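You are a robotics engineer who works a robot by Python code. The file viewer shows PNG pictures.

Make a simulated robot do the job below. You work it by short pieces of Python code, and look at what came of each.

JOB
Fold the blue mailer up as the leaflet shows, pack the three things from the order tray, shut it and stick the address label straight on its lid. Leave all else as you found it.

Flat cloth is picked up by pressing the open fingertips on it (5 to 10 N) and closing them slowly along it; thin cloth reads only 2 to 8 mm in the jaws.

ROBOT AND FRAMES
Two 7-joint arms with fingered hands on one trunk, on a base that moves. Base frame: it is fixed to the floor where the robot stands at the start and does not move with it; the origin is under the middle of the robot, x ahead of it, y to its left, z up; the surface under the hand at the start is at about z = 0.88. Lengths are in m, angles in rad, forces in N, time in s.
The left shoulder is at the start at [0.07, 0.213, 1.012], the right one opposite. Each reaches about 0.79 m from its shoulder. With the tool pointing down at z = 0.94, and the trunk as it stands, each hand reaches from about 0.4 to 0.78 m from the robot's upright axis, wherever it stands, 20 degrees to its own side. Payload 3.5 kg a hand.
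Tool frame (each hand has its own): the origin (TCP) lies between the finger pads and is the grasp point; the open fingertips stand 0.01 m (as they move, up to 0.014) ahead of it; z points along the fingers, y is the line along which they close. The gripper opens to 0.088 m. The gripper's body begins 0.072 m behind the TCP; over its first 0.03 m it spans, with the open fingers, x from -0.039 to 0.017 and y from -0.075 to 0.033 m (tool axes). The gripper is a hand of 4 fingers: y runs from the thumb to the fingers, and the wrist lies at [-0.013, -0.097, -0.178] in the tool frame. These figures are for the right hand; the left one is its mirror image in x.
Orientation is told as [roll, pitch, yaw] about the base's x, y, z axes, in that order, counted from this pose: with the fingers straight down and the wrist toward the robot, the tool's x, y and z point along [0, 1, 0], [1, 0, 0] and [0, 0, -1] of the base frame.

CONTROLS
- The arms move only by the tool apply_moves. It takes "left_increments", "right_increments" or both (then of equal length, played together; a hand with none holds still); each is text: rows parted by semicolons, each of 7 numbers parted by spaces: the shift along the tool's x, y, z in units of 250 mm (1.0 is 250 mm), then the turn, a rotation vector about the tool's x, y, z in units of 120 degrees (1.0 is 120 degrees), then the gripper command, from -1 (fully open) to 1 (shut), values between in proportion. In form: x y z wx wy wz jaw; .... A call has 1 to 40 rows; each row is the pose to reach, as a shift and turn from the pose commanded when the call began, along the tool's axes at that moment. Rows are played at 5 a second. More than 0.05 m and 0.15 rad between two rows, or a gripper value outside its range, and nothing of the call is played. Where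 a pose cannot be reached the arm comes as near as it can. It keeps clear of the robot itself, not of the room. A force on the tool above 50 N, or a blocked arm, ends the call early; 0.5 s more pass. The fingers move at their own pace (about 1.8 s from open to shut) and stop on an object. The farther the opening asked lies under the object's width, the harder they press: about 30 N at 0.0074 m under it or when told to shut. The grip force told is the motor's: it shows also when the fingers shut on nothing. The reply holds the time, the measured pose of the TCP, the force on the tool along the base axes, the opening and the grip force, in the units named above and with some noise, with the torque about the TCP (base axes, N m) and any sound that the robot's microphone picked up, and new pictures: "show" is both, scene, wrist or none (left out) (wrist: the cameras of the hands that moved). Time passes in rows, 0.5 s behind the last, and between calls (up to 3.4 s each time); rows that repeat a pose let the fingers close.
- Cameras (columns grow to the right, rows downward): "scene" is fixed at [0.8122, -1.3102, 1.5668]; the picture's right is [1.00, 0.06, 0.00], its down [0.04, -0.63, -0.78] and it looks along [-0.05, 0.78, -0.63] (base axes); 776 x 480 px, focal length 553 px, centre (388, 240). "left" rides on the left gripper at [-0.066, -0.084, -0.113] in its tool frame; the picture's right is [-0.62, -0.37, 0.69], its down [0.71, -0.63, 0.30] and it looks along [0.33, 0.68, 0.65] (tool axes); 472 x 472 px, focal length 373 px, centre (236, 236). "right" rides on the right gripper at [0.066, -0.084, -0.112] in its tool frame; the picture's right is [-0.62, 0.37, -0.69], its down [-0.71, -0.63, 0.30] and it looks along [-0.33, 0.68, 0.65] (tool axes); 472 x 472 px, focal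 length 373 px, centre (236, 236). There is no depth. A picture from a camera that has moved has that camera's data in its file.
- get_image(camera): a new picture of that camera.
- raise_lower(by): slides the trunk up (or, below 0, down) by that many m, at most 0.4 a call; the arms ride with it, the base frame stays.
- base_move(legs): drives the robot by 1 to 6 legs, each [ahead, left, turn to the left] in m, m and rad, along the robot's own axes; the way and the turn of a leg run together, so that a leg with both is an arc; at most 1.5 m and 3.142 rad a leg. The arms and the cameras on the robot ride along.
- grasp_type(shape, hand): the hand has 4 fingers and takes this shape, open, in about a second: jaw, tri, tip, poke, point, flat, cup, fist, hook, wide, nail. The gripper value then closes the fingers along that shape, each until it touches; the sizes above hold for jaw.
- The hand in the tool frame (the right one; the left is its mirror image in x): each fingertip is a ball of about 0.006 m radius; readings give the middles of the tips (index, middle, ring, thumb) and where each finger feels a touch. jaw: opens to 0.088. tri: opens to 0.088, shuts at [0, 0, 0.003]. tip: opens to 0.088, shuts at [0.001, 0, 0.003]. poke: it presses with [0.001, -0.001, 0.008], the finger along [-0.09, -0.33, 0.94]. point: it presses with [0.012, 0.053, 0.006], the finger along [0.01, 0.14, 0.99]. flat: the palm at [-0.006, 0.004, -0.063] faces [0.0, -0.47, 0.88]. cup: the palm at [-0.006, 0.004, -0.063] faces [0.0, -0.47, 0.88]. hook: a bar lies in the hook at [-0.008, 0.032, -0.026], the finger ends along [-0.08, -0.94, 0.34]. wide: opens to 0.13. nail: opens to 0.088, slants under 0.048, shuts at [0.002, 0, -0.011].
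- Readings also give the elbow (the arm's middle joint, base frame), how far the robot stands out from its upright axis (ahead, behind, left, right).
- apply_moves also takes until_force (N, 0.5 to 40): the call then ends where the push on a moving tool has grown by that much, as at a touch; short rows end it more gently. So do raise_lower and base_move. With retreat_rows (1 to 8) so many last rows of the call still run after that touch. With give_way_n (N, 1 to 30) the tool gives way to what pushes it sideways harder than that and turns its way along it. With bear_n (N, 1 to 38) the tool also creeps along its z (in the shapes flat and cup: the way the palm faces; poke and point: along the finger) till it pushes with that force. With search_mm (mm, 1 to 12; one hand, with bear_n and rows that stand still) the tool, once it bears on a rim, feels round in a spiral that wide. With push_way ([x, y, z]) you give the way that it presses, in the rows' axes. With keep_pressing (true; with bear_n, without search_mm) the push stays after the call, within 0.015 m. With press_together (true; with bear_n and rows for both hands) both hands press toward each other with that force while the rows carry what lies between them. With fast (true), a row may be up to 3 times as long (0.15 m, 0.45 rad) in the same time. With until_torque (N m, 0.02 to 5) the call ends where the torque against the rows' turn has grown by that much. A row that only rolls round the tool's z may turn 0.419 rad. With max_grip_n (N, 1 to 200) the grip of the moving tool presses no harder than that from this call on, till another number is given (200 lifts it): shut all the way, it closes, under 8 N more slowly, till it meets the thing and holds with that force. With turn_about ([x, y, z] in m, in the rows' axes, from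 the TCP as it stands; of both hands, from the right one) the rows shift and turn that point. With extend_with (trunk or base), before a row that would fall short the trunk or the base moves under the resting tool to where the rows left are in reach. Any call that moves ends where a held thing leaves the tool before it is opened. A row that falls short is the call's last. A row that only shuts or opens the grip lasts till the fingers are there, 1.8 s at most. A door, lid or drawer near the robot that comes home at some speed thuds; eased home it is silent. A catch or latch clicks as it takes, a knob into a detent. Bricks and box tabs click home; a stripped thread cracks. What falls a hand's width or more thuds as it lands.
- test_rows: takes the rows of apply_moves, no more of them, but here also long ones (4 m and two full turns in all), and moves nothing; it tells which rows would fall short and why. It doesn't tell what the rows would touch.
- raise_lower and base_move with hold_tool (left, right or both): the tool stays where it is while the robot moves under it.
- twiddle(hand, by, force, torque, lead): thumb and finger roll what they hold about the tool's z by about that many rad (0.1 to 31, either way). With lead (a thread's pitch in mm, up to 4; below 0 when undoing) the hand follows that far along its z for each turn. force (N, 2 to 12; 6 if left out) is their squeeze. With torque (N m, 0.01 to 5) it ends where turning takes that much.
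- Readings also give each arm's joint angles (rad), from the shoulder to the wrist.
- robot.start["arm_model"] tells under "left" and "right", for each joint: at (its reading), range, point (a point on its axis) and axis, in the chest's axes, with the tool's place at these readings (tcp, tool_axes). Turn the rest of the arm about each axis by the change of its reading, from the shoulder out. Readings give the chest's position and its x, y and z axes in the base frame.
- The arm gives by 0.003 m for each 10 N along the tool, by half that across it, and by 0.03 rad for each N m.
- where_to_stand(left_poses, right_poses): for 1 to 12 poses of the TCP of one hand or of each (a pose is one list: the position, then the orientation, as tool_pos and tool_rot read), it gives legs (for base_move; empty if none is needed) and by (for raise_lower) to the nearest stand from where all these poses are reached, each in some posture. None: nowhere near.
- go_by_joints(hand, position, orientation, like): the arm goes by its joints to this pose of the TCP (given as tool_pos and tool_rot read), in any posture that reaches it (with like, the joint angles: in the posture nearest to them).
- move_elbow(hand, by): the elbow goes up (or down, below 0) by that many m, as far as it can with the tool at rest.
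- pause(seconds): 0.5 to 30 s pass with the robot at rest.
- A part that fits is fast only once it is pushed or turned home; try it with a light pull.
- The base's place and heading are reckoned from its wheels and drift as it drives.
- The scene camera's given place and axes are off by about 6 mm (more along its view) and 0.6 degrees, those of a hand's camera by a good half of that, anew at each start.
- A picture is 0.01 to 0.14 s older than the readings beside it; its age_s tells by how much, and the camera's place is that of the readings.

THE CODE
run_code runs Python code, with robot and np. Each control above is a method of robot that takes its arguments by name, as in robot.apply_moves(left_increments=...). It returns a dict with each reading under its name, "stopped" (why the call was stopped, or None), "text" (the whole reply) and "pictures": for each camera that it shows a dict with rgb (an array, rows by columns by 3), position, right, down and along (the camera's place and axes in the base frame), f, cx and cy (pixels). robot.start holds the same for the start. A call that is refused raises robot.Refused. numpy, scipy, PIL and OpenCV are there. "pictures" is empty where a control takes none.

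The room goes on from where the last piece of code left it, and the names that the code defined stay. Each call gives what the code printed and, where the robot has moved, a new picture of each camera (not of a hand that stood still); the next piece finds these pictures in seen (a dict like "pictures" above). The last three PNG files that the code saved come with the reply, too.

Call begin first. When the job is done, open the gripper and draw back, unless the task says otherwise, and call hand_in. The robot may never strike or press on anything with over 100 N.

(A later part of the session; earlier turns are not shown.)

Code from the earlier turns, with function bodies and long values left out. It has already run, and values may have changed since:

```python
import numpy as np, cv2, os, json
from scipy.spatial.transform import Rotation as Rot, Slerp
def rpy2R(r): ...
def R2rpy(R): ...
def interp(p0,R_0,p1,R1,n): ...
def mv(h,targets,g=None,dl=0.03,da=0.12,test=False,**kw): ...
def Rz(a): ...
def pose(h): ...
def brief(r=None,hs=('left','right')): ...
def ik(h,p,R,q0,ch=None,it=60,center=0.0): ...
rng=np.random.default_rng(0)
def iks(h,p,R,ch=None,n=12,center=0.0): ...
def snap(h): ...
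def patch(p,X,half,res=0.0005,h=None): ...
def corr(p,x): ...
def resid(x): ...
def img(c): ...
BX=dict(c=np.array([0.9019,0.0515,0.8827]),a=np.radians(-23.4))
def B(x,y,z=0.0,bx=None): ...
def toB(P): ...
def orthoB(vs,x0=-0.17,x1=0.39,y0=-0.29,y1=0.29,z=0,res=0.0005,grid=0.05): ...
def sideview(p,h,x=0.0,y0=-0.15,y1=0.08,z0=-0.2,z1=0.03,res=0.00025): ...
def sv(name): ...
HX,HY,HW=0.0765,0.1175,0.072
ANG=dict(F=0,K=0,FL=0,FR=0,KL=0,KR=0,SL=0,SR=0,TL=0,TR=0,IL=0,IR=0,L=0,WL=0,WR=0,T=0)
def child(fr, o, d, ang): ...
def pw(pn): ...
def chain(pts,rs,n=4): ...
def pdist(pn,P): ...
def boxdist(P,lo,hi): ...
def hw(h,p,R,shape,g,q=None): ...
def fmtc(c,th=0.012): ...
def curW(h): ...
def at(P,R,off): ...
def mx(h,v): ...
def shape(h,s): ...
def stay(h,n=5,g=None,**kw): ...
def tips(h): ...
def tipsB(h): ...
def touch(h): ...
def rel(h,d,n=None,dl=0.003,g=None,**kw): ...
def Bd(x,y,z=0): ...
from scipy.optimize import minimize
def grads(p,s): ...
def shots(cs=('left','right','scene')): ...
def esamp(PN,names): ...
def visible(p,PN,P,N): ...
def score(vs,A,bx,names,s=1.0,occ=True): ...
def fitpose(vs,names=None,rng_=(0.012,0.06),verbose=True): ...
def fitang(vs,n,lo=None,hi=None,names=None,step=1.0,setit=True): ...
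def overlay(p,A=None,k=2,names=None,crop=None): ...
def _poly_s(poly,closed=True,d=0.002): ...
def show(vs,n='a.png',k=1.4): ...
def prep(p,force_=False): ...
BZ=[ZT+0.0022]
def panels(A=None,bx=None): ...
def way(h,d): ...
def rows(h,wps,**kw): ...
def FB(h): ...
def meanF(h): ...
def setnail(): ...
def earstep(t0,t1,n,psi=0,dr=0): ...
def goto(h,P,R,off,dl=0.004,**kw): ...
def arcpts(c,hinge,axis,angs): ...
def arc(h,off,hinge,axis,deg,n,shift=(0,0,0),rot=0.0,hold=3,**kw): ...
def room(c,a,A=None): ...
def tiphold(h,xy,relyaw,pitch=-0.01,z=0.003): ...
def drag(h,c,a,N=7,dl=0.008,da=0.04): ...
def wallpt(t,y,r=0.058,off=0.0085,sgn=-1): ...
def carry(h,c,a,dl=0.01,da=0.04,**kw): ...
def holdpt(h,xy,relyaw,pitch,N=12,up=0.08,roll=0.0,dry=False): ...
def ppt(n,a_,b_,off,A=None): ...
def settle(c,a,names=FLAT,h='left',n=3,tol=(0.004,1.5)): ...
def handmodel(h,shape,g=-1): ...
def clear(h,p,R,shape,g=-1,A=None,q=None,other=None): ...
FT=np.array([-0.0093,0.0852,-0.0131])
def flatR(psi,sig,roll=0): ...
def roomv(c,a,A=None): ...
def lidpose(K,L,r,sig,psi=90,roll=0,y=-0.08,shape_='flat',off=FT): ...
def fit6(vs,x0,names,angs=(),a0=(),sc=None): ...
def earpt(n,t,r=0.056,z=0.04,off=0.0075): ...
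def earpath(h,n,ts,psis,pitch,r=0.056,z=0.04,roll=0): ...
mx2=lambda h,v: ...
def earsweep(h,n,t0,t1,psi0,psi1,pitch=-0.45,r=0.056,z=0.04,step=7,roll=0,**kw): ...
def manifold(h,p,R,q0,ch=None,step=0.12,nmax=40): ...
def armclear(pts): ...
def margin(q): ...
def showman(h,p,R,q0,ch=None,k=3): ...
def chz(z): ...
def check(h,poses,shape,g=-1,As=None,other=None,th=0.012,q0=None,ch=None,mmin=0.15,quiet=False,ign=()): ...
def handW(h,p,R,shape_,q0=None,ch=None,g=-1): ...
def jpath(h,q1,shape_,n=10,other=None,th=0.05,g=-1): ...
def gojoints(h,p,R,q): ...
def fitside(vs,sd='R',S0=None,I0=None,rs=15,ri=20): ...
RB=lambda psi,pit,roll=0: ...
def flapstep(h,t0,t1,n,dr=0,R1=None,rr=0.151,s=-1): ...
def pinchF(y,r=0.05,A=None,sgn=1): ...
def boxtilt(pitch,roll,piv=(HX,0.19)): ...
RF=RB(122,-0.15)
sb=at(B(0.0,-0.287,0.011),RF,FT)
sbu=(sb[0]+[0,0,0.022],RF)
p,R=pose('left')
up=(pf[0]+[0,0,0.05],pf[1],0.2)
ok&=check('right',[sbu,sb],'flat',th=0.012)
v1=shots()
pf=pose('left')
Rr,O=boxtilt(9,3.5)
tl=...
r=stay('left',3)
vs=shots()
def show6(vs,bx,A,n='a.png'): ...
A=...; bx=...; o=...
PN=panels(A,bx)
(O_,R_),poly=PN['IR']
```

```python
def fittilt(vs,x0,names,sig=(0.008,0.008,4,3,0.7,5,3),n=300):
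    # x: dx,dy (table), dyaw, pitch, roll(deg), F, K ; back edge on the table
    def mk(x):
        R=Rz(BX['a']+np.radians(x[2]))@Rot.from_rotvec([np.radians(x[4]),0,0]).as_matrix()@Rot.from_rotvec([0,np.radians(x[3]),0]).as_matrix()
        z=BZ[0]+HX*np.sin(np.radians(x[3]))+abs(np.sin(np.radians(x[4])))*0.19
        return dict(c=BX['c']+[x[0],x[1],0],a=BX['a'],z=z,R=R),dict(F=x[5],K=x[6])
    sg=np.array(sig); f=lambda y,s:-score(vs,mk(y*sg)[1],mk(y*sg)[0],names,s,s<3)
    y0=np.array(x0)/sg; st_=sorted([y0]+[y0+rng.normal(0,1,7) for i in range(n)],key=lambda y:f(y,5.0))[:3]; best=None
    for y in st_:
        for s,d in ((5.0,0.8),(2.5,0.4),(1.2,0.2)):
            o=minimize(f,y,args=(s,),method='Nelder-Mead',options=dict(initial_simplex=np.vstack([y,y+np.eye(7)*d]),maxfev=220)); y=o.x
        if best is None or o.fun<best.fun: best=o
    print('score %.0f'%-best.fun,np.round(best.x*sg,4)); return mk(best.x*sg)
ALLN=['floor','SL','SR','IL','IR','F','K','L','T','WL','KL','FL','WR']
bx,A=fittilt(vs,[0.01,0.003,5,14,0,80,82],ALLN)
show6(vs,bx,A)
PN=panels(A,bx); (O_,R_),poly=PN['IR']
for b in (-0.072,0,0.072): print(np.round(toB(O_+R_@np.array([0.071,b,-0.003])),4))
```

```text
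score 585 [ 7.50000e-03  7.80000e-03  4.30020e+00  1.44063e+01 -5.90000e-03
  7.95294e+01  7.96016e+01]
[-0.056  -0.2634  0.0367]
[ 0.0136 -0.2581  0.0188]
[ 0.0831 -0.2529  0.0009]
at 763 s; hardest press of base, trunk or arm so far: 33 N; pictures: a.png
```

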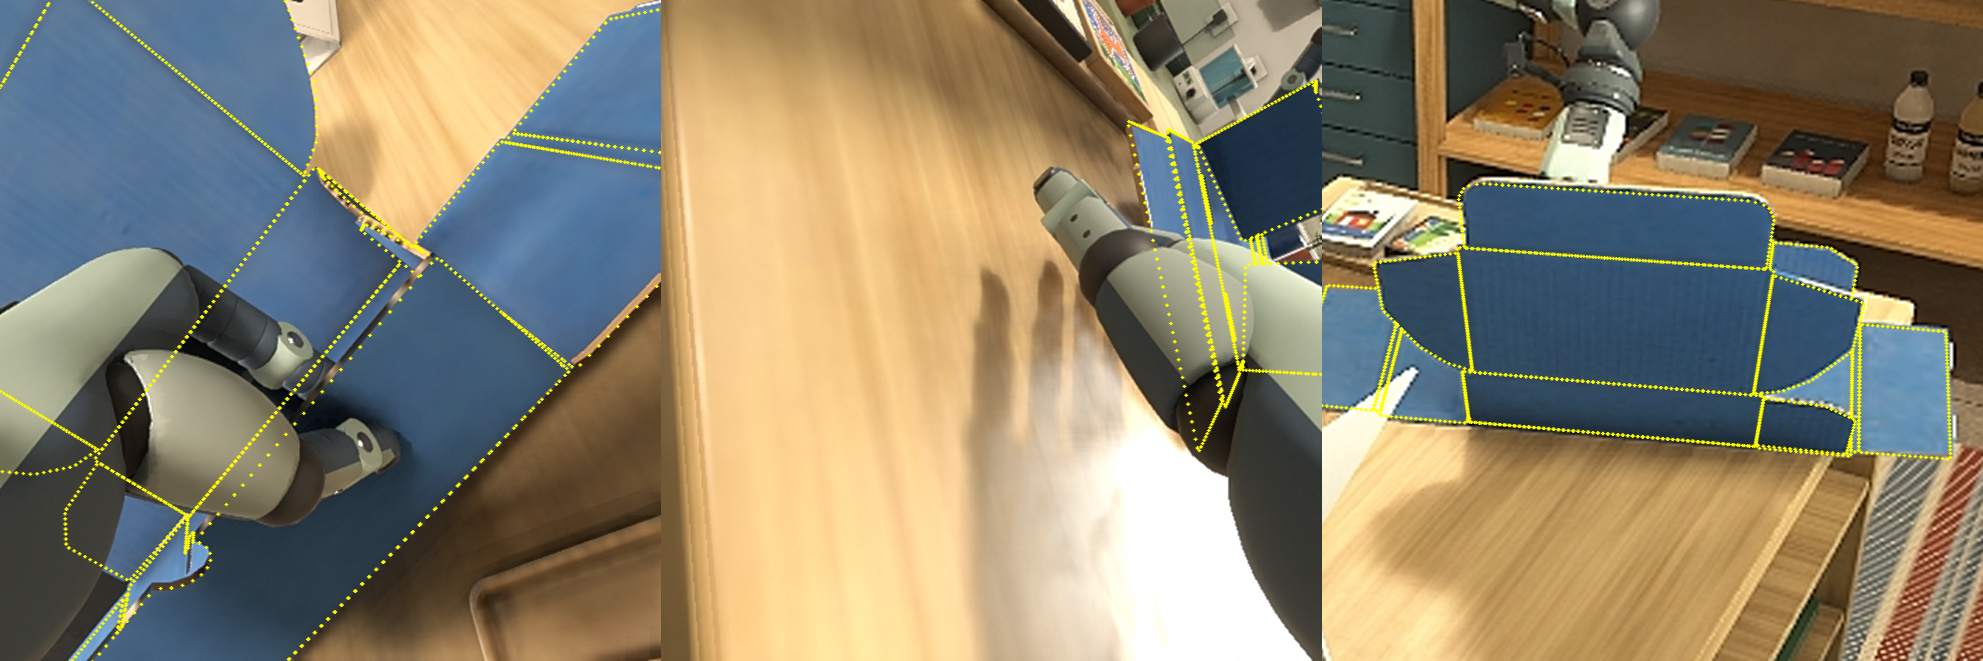

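```python
print(tipsB('right'))
RF=pose('right')[1]
t1=at(B(-0.03,-0.278,0.0095),RF,FT); t2=at(B(-0.03,-0.243,0.0095),RF,FT)
if check('right',[t1,t2],'flat',other=curW('left'),th=0.005):
    r=mv('right',[t1],dl=0.008); r=mv('right',[t2],dl=0.004,until_force=2.5); brief(r); print(tipsB('right'))
vs=shots(); show6(vs,bx,A)
```

```text
[[-0.0155 -0.3057  0.0152]
 [-0.0047 -0.2859  0.0139]
 [ 0.0142 -0.2841  0.0162]
 [-0.019  -0.3467  0.0301]]
0 ok   [1.8, 0.2, 1.0, 2.2, 0.6, 0.8, -0.6] m0.28 arm/table 105 mid/table:2 mid/IR:3
1 ok   [1.8, 0.2, 1.0, 2.1, 0.6, 0.7, -0.7] m0.40 arm/table 105 mid/IR:-2 mid/table:2 index/IR:4
t=766.1 stop=stopped in row 6 (right hand): the force on the tool changed by as much as was asked; the commanded pose now lies on the row's line, as far along as the tool got
 L p=[0.7837, 0.2206, 0.9729] rpy=[-0.062, -0.09, -1.345] F=[0.4, 0.2, 0.0] gap=0.0000 gf=20.1 q=[1.83, 0.4, 0.55, 0.7, -0.31, -1.21, -1.26]
 R p=[0.5333, 0.0825, 0.8642] rpy=[-0.003, -0.15, 0.776] F=[1.0, -0.8, -0.1] gap=0.0001 gf=0.0 q=[1.88, 0.16, 0.95, 2.19, 0.52, 0.76, -0.61]
  > left_touch: [[-0.0058, -0.0004, 0.0029], [0.01, -0.0021, 0.0017], [0.022, -0.003, -0.0014], [0.0001, -0.0033, 0.0027]]
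[[-0.0432 -0.2753  0.0168]
 [-0.0315 -0.2583  0.0136]
 [-0.0118 -0.2553  0.0167]
 [-0.0458 -0.3191  0.0298]]
at 766 s; hardest press of base, trunk or arm so far: 33 N; pictures: scene, right, a.png
```

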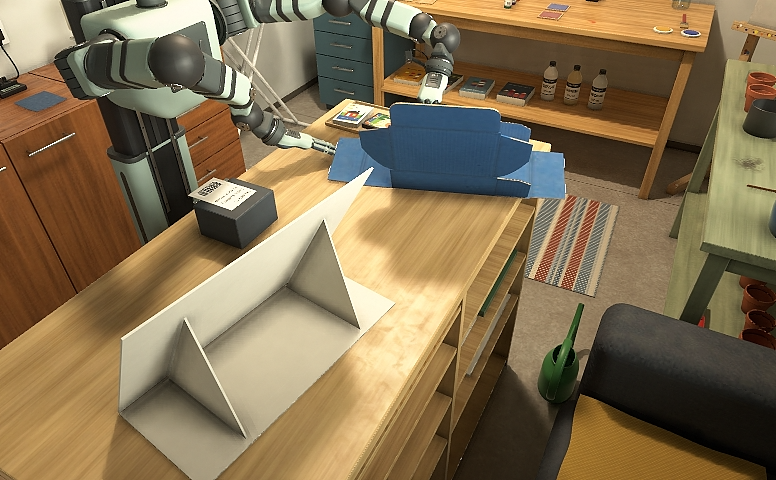

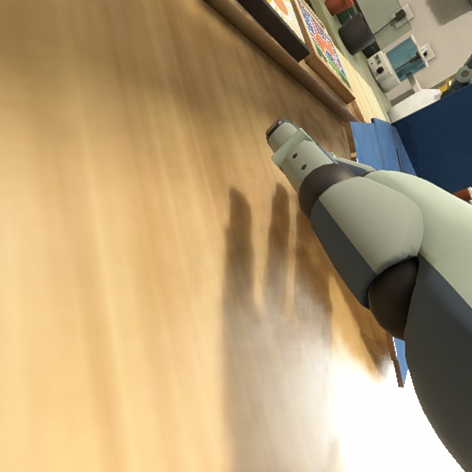

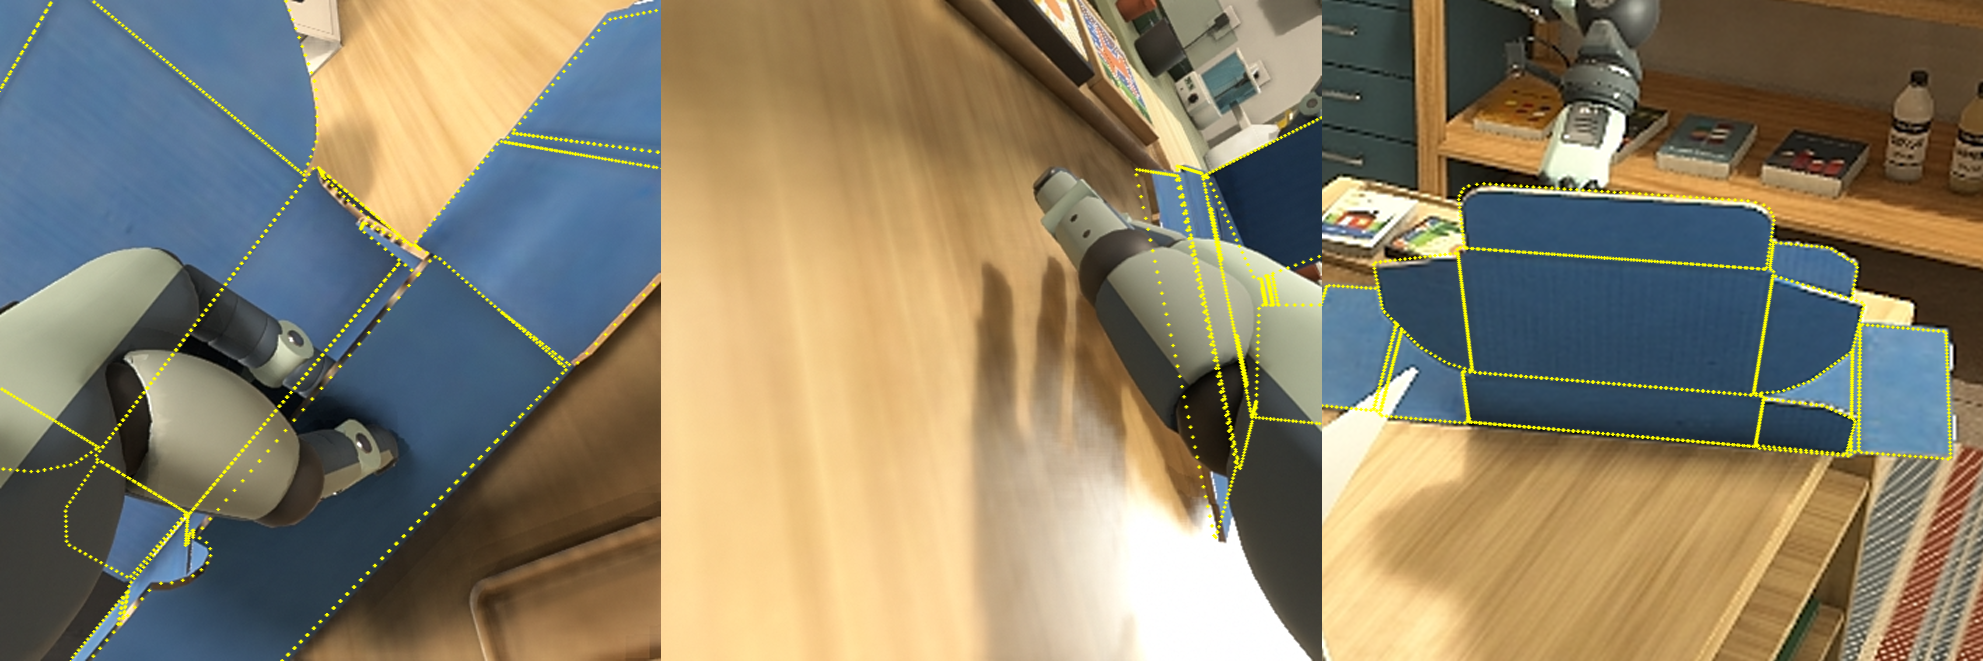

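```python
r=rel('right',[0,0,-0.005],dl=0.003); r=rel('right',Bd(0,0.02,0.0),dl=0.004); brief(r,('right',)); print(tipsB('right'))
r=mv('left',[pf],dl=0.005); r=stay('left',3); brief(r)
vs=shots(); fitpose(vs,['floor','SL','IL','F','FL'],rng_=(0.008,0.08))
fitang(vs,'K',70,92,['K','KL','L','T','WL']); fitang(vs,'F',74,95,['F','FL']); fitside(vs,'R',8,6,8,9); show(vs); print(tipsB('right'))
```

```text
t=769.0 stop=None
 R p=[0.5524, 0.0873, 0.8583] rpy=[-0.003, -0.15, 0.776] F=[-0.8, -0.1, -0.7] gap=0.0001 gf=0.0 q=[1.86, 0.16, 0.93, 2.11, 0.46, 0.71, -0.68]
  > left_touch: [[-0.0053, 0.0007, 0.0031], [0.0077, -0.0023, 0.0035], [0.0218, -0.0021, -0.0008], [-0.0002, -0.0044, 0.0031]]
[[-0.0443 -0.2558  0.0114]
 [-0.0315 -0.2387  0.0077]
 [-0.0117 -0.2381  0.0071]
 [-0.0458 -0.2994  0.0239]]
t=772.4 stop=None
 L p=[0.7774, 0.2301, 0.9322] rpy=[-0.009, -0.175, -1.352] F=[0.1, 0.1, 0.0] gap=0.0000 gf=19.9 q=[1.79, 0.49, 0.53, 0.81, -0.41, -1.07, -1.32]
 R p=[0.5524, 0.0877, 0.8587] rpy=[-0.003, -0.148, 0.776] F=[-1.0, 0.6, 0.0] gap=0.0001 gf=0.1 q=[1.86, 0.16, 0.94, 2.11, 0.46, 0.71, -0.68]
  > left_mean force: [-0.01, -0.01, 0.06]
  > left_touch: [[-0.0052, 0.0, 0.003], [0.0088, -0.0016, 0.0026], [0.0222, -0.0028, -0.0005], [-0.0001, -0.0041, 0.0021]]
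  > right_mean force: [-0.33, -0.04, -0.42]
  > right_touch: [-, [-0.0105, 0.0637, -0.0496], -, -]
box [0.8648 0.1797 0.88  ] a=-70.35 score 212
K=79.5 (166/138); F=88.2 (92/63); side S=13.4 T+I=-0.8 score 122/93
[[-0.0603 -0.2591  0.0117]
 [-0.047  -0.2429  0.0074]
 [-0.0263 -0.243   0.0096]
 [-0.0661 -0.3023  0.0242]]
at 772 s; hardest press of base, trunk or arm so far: 33 N; pictures: scene, right, left, a.png
```

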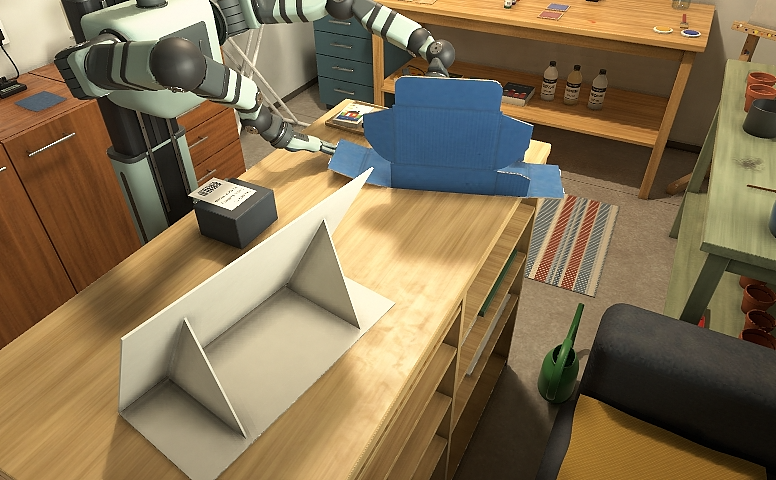

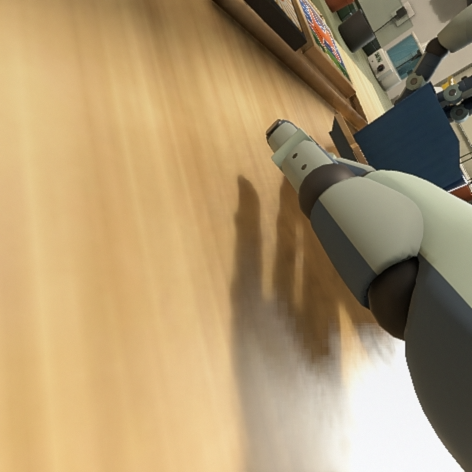

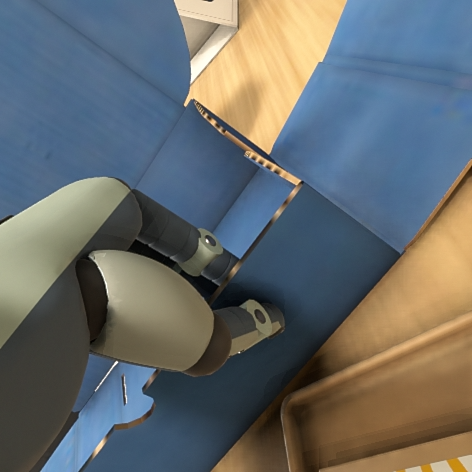

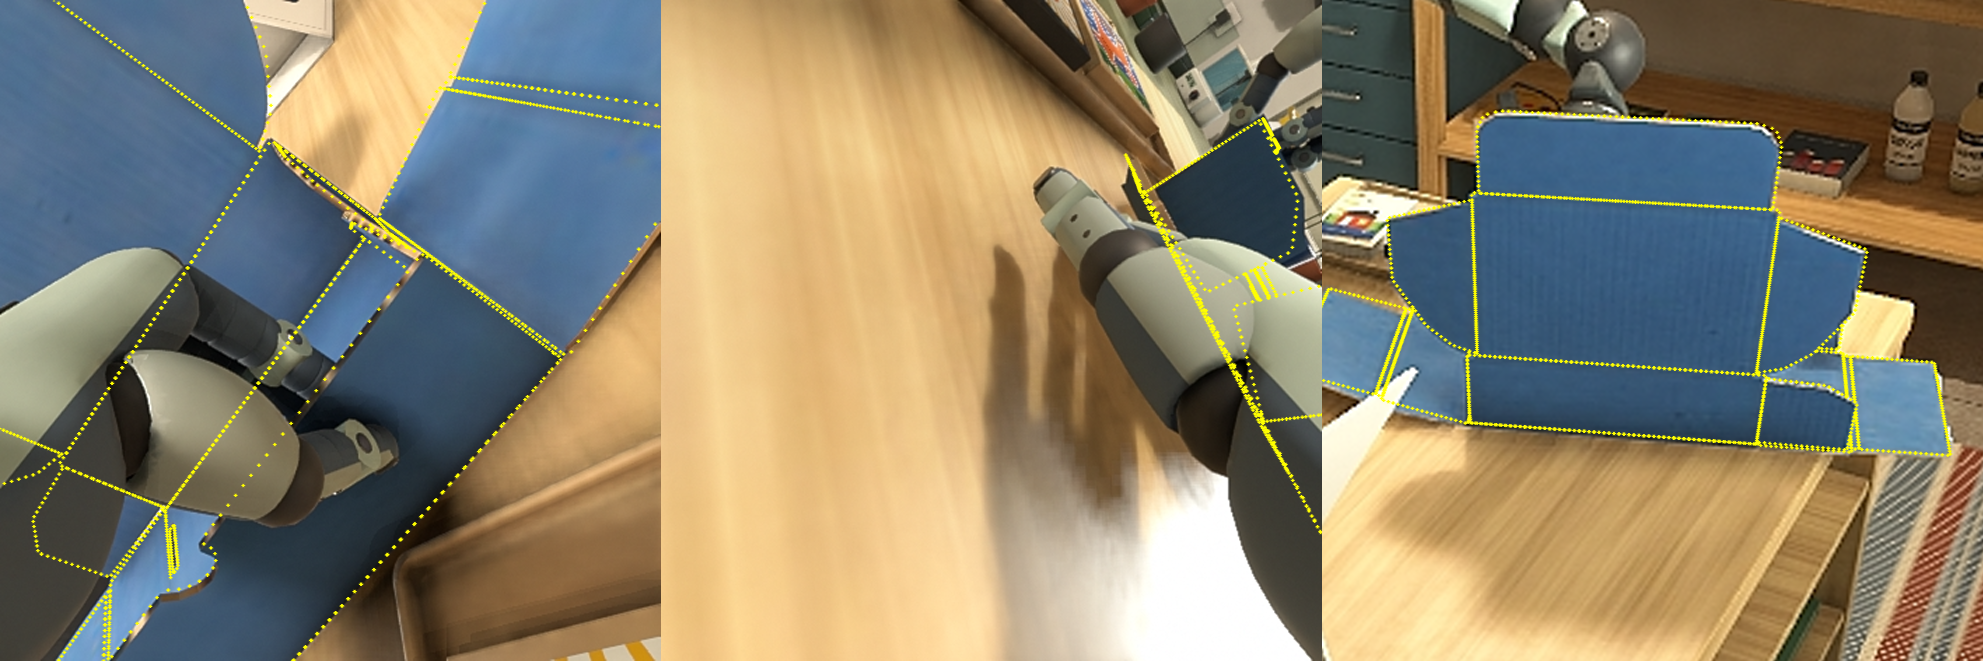

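```python
print(room(BX['c'],np.degrees(BX['a'])))
r=rel('right',Bd(0.028,-0.004,0.002),dl=0.006); print(tipsB('right')[:3])
c1=BX['c']+Bd(0.016,-0.014,0); r=carry('left',c1[:2],np.degrees(BX['a']),dl=0.004)
vs=shots(); fitpose(vs,['floor','SL','IL','F','FL','K','L','T','WL'],rng_=(0.006,0.05)); fitside(vs,'R',14,3,8,9); show(vs); print(tipsB('right')[:3],touch('right'))
print(room(BX['c'],np.degrees(BX['a'])), R2rpy(pose('right')[1]))
```

```text
tray/F 7  things/floor 30  disp/IR 173  stand/SR 282
[[-0.0328 -0.2638  0.0147]
 [-0.0195 -0.2475  0.0104]
 [ 0.0025 -0.2492  0.0102]]
box [0.8576 0.1644 0.88  ] a=-68.35 score 342
side S=14.1 T+I=3.3 score 97/81
[[-0.0536 -0.2498  0.0145]
 [-0.0384 -0.2356  0.0114]
 [-0.0177 -0.2366  0.01  ]] right_touch: [-, [-0.0089, 0.0603, -0.0555], -, -]
tray/floor 20  things/floor 43  disp/IR 151  stand/SR 262 [-0.003 -0.15   0.774]
at 776 s; hardest press of base, trunk or arm so far: 33 N; pictures: scene, right, left, a.png
```

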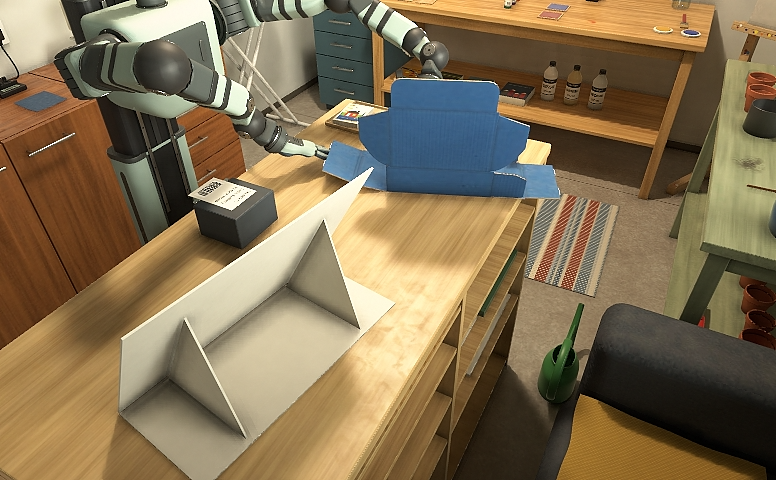

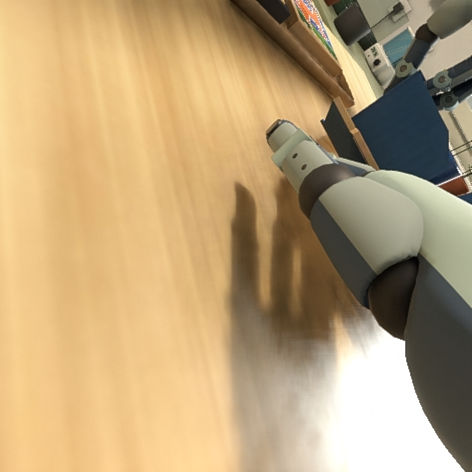

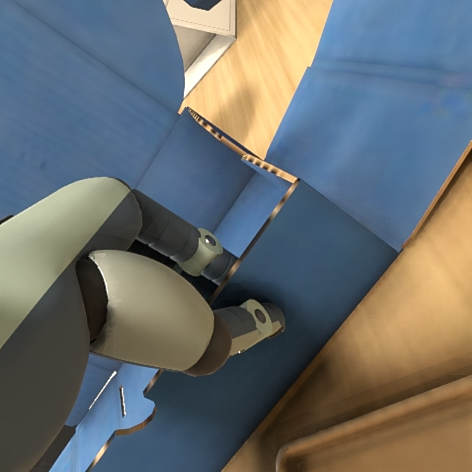

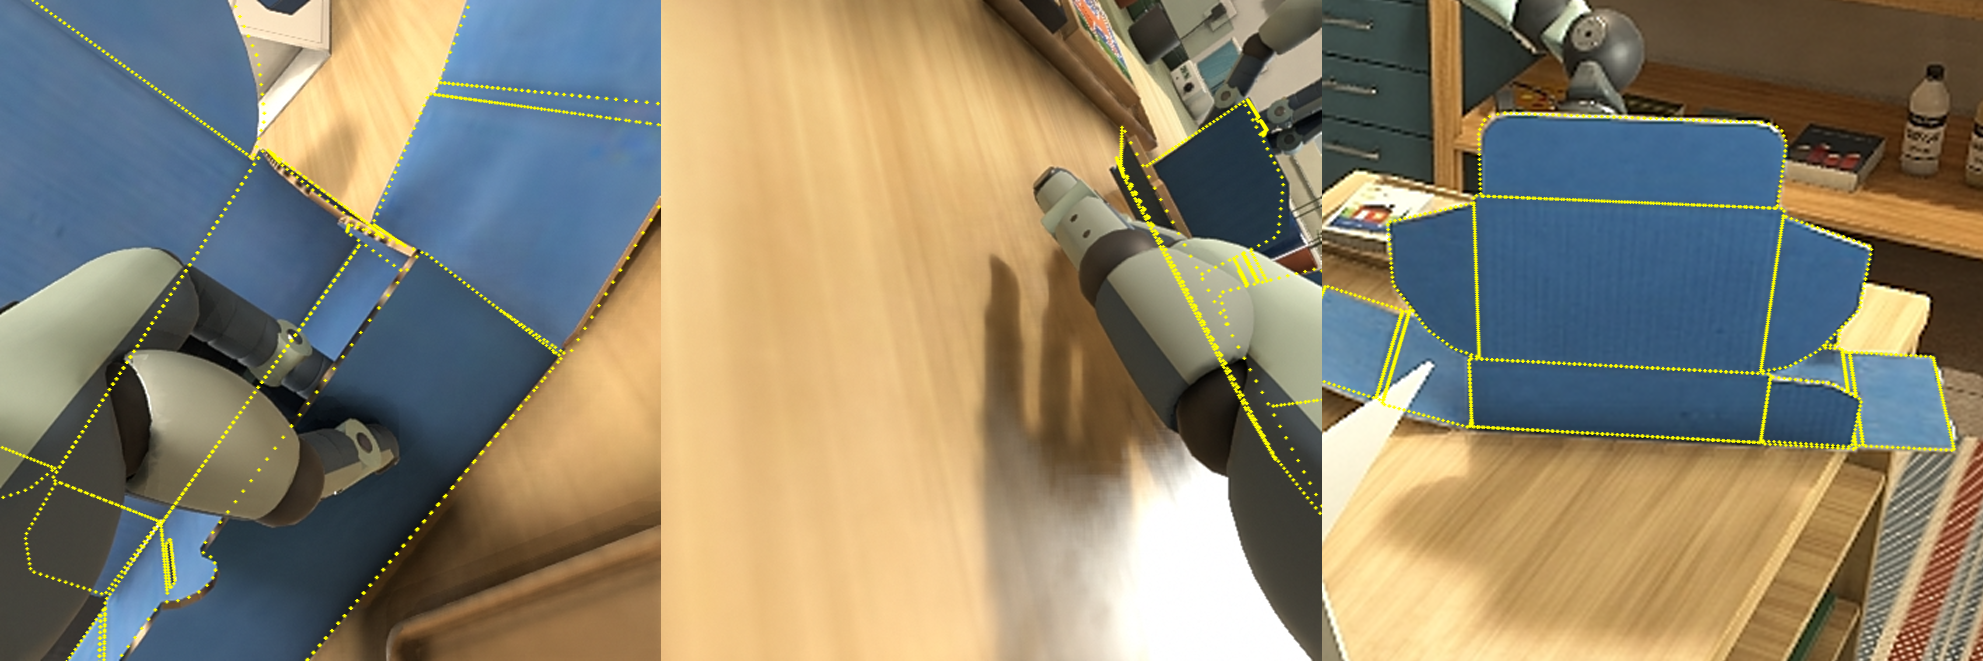

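```python
def sidept(t,r,x=0.0,s=-1):
    t=np.radians(t); return B(x,s*(HY+r*np.cos(t)),0.0015+r*np.sin(t))
PLn=[(18,0.112,-0.034,111),(35,0.104,-0.03,109),(55,0.096,-0.028,107),(72,0.09,-0.026,105)]
ps=[at(sidept(t,r,x),RB(psi,-0.15),FT) for t,r,x,psi in PLn]
if check('right',ps,'flat',As=[dict(SR=t+8,TR=0,IR=0) for t,*_ in PLn],other=curW('left'),th=0.02):
    r=mv('right',ps[:3],dl=0.007); r=stay('right',3); brief(r); print(tipsB('right')[:3],FB('right'))
vs=shots(); ANG.update(SR=60,TR=1,IR=1); fitpose(vs,['floor','SL','IL','F','FL','K','L','T','WL'],rng_=(0.006,0.08)); fitside(vs,'R',60,3,12,9); show(vs)
```

```text
0 ok   [1.9, 0.3, 1.0, 2.1, 0.5, 0.6, -0.7] m0.37 arm/disp 116 mid/IR:1 index/IR:3
1 ok   [1.9, 0.3, 1.1, 2.1, 0.6, 0.6, -0.6] m0.42 arm/disp 139 mid/IR:8 index/IR:13 mid/TR:20
2 ok   [2.0, 0.3, 1.1, 2.0, 0.7, 0.5, -0.6] m0.53 arm/disp 163 mid/IR:6 mid/TR:13 index/IR:15 mid/SR:17
3 ok   [1.9, 0.2, 1.2, 1.9, 0.7, 0.4, -0.6] m0.62 arm/disp 178 mid/IR:5 mid/TR:8 mid/SR:12 index/IR:16
t=780.7 stop=None
 L p=[0.7689, 0.2126, 0.9322] rpy=[-0.009, -0.175, -1.35] F=[1.6, -0.5, -0.5] gap=0.0000 gf=20.0 q=[1.85, 0.48, 0.48, 0.94, -0.41, -0.98, -1.31]
 R p=[0.6181, 0.0824, 0.9337] rpy=[-0.003, -0.147, 0.675] F=[-1.2, -0.3, -1.0] gap=0.0001 gf=0.1 q=[2.05, 0.2, 1.01, 1.99, 0.58, 0.44, -0.55]
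  > left_mean force: [1.32, -0.29, -0.1]
  > left_touch: [[-0.0049, 0.0003, 0.0028], [0.0078, -0.002, 0.0033], [0.0223, -0.0047, -0.0011], [0.0002, -0.0035, 0.0026]]
  > right_mean force: [-1.27, -0.09, 0.12]
  > right_touch: [-, [-0.0123, 0.0954, -0.0149], -, -]
[[-0.0448 -0.1817  0.0866]
 [-0.0288 -0.1693  0.0834]
 [-0.0085 -0.1732  0.0816]] [-0.2 -1.2 -1. ]
box [0.855  0.1647 0.88  ] a=-64.03 score 324
side S=59.2 T+I=14.4 score 101/89
at 781 s; hardest press of base, trunk or arm so far: 33 N; pictures: scene, right, a.png
```

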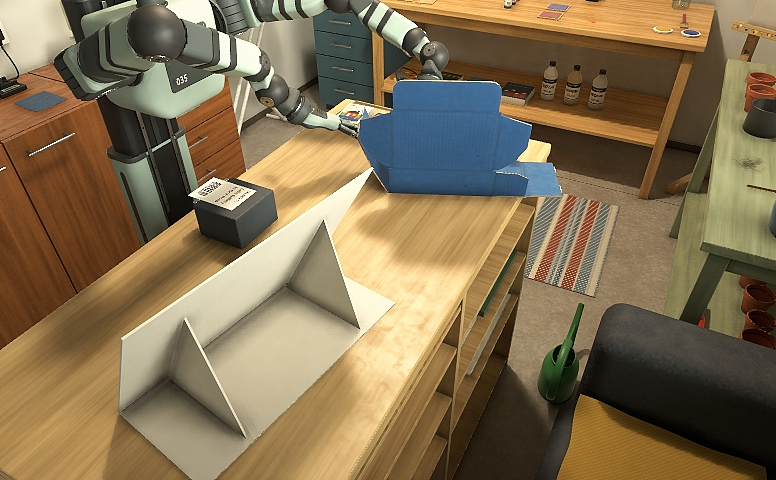

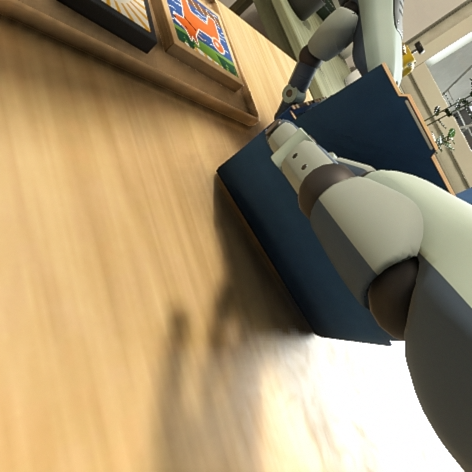

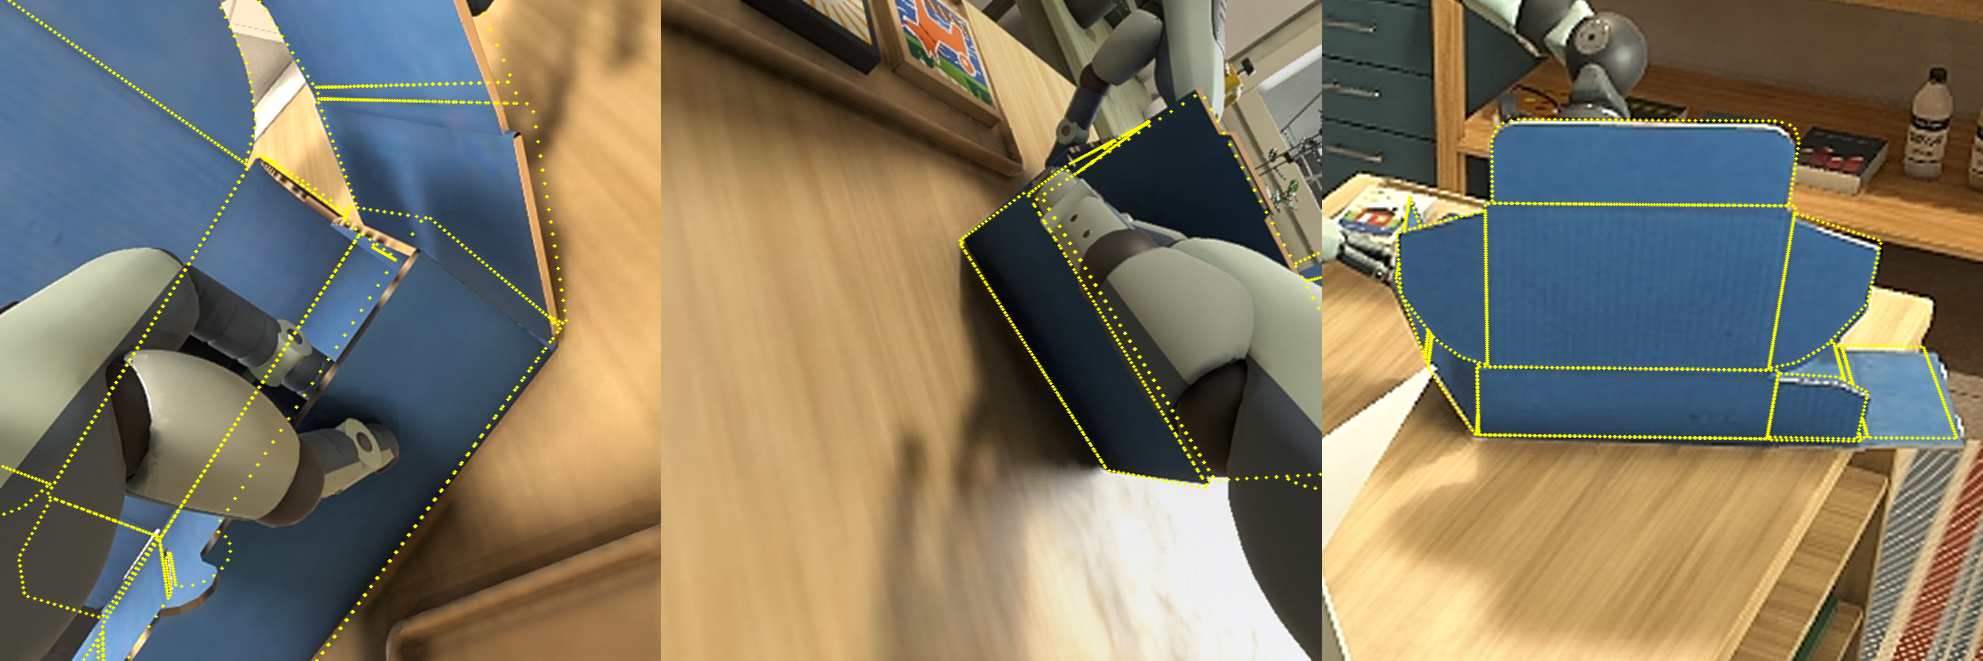

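```python
p,R=pose('right'); b1=(p+Bd(0.01,-0.05,-0.02),R); b2=(p+Bd(0.03,-0.09,-0.012),R); b3=(np.array([0.58,-0.03,1.03]),rpy2R([0,-0.1,0.6]))
print(room((0.795,0.105),-64,dict(SR=40,TR=0,IR=0)))
seq=[b1,b2]+interp(*b2,*b3,3)
if check('right',seq,'flat',As=dict(SR=37,TR=0,IR=0),th=0.02):
    r=mv('right',[b1,b2,b3],dl=0.012); brief(r,('right',))
    vs=shots(); ANG.update(SR=37,TR=0,IR=0); fitpose(vs,['floor','SL','IL','F','FL','K','L','T','WL'],rng_=(0.006,0.06)); fitside(vs,'R',37,3,12,9); show(vs)
```

```text
tray/floor 46  things/floor 70  disp/IR 90  stand/SR 217
0 ok   [2.0, 0.3, 1.0, 2.2, 0.6, 0.6, -0.5] m0.34 arm/disp 127 mid/IR:7 index/IR:9
1 ok   [2.0, 0.4, 1.0, 2.3, 0.7, 0.6, -0.5] m0.17 arm/disp 113 
2 ok   [2.1, 0.5, 1.1, 2.4, 0.8, 0.5, -0.5] m0.16 arm/disp 141 mid/IR:11
3 ok   [2.2, 0.6, 1.2, 2.3, 0.8, 0.3, -0.5] m0.18 arm/disp 174 
4 ok   [2.3, 0.6, 1.2, 2.3, 0.9, 0.2, -0.5] m0.22 arm/disp 208 
t=785.3 stop=None
 R p=[0.5792, -0.0304, 1.0305] rpy=[0.009, -0.1, 0.602] F=[0.6, -0.3, 0.0] gap=0.0001 gf=0.1 q=[2.42, 0.59, 1.02, 2.31, 0.72, 0.18, -0.47]
  > left_touch: [[-0.0065, -0.0001, 0.0023], [0.0083, -0.0023, 0.0034], [0.0226, -0.0039, -0.0004], [-0.0014, -0.0041, 0.0019]]
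box [0.8576 0.1634 0.88  ] a=-67.78 score 570
side S=36.7 T+I=-1.6 score 207/138
at 785 s; hardest press of base, trunk or arm so far: 33 N; pictures: scene, right, a.png
```

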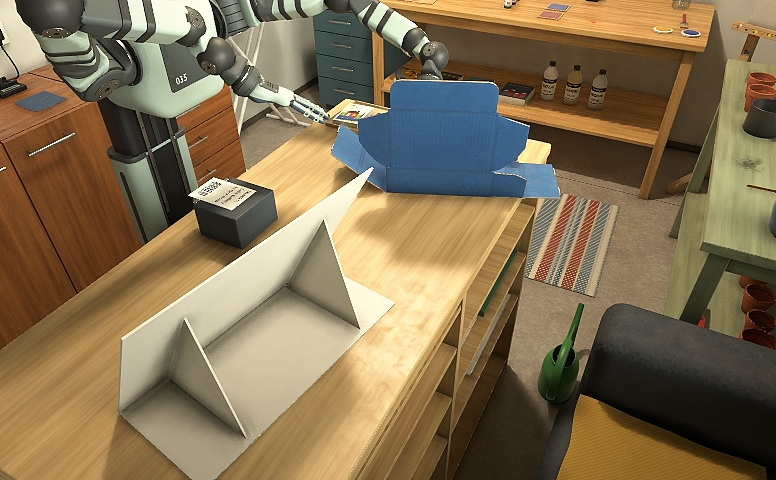

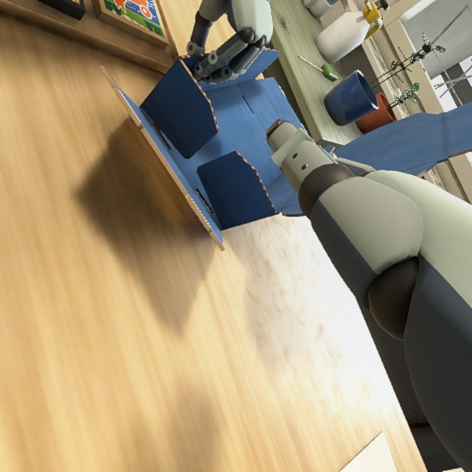

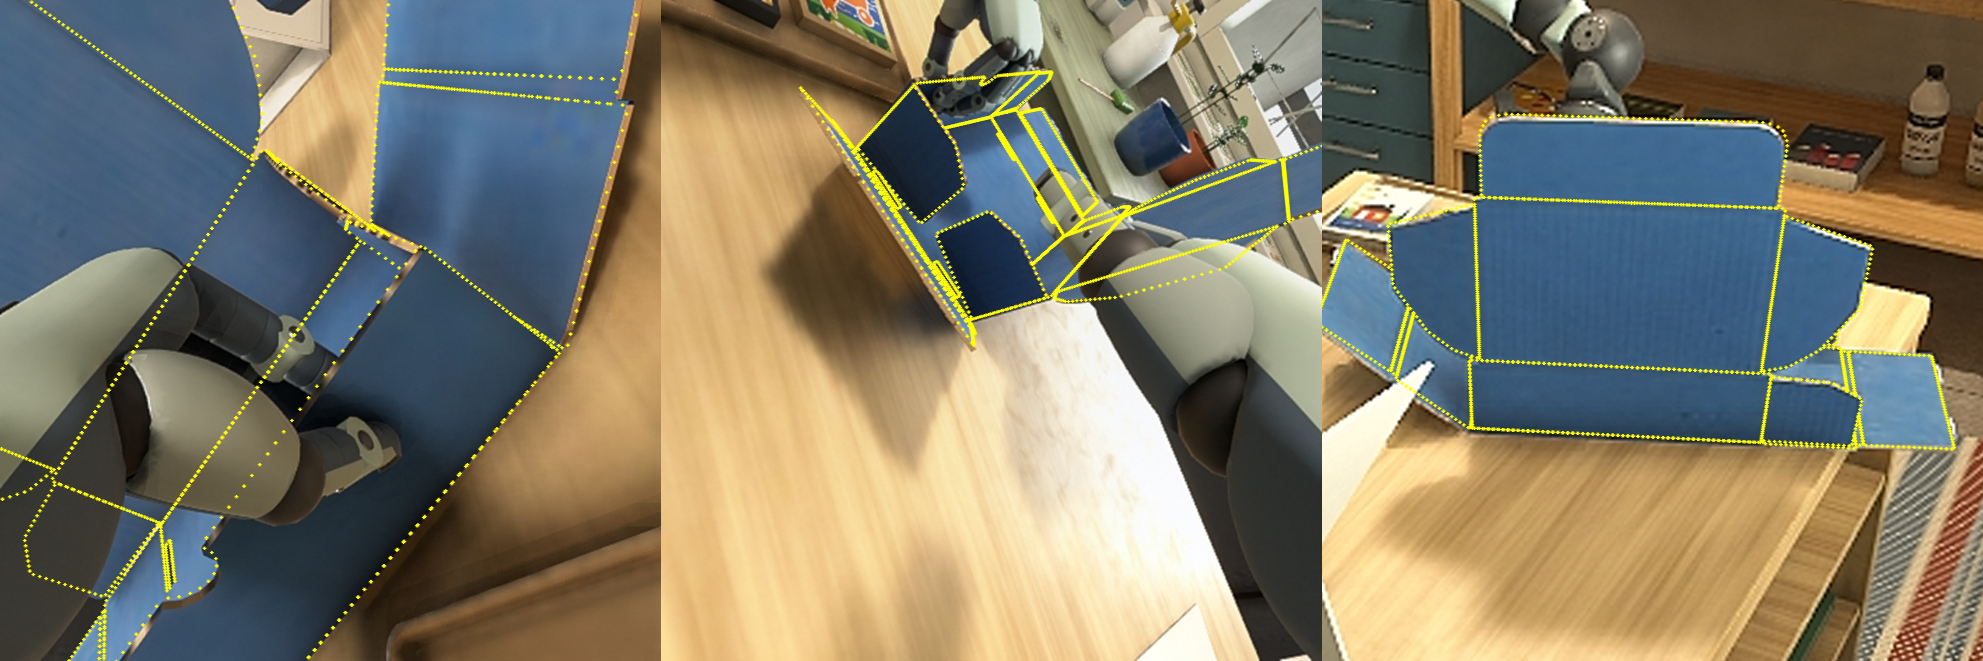

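```python
p,R=pose('right'); mv('right',[(p+[-0.01,-0.04,0.03],R)],dl=0.02)
r=carry('left',(0.795,0.105),-66,dl=0.008); brief(r,('left',))
r=stay('left',4,0.1,max_grip_n=200); r=rel('left',[0,0,0.075],dl=0.012); 
vs=shots(); fitpose(vs,['floor','SL','IL','F','FL','K','L','T','WL'],rng_=(0.008,0.08)); fitside(vs,'R',37,0,6,6)
fitang(vs,'K',70,92,['K','KL','L','T','WL']); fitang(vs,'F',74,95,['F','FL']); fitang(vs,'KR',80,110); fitang(vs,'FR',80,110); show(vs)
hp=holdpt('left',(0.018,0.04),0.15,0.05,dry=True); check('left',[(hp[0]+[0,0,0.09],hp[1]),hp],'point',th=0.015)
```

```text
t=790.3 stop=None
 L p=[0.705, 0.1513, 0.9338] rpy=[-0.008, -0.172, -1.32] F=[-0.4, -0.2, -0.3] gap=0.0000 gf=20.1 q=[2.1, 0.46, 0.34, 1.47, -0.37, -0.61, -1.34]
  > left_mean force: [0.2, -0.16, -0.25]
  > left_touch: [[-0.0062, 0.0006, 0.003], [0.0081, -0.0023, 0.003], [0.022, -0.0048, -0.0009], [0.0006, -0.0045, 0.0018]]
  > right_mean force: [-0.04, -0.26, -0.2]
box [0.7951 0.107  0.88  ] a=-66.11 score 684
side S=34.7 T+I=2.8 score 186/155
K=80.5 (294/215); F=85.2 (132/81); KR=91.0 (99/66); FR=93.0 (71/51); 0 ok   [1.9, 0.2, 0.4, 0.8, -0.1, -0.9, -1.0] m0.59 arm/things 220 
1 ok   [1.8, 0.2, 0.4, 0.7, -0.1, -0.8, -1.1] m0.58 arm/things 131 index/floor:-2 index/table:2 thumb/F:14
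at 795 s; hardest press of base, trunk or arm so far: 33 N; pictures: scene, right, left, a.png
```

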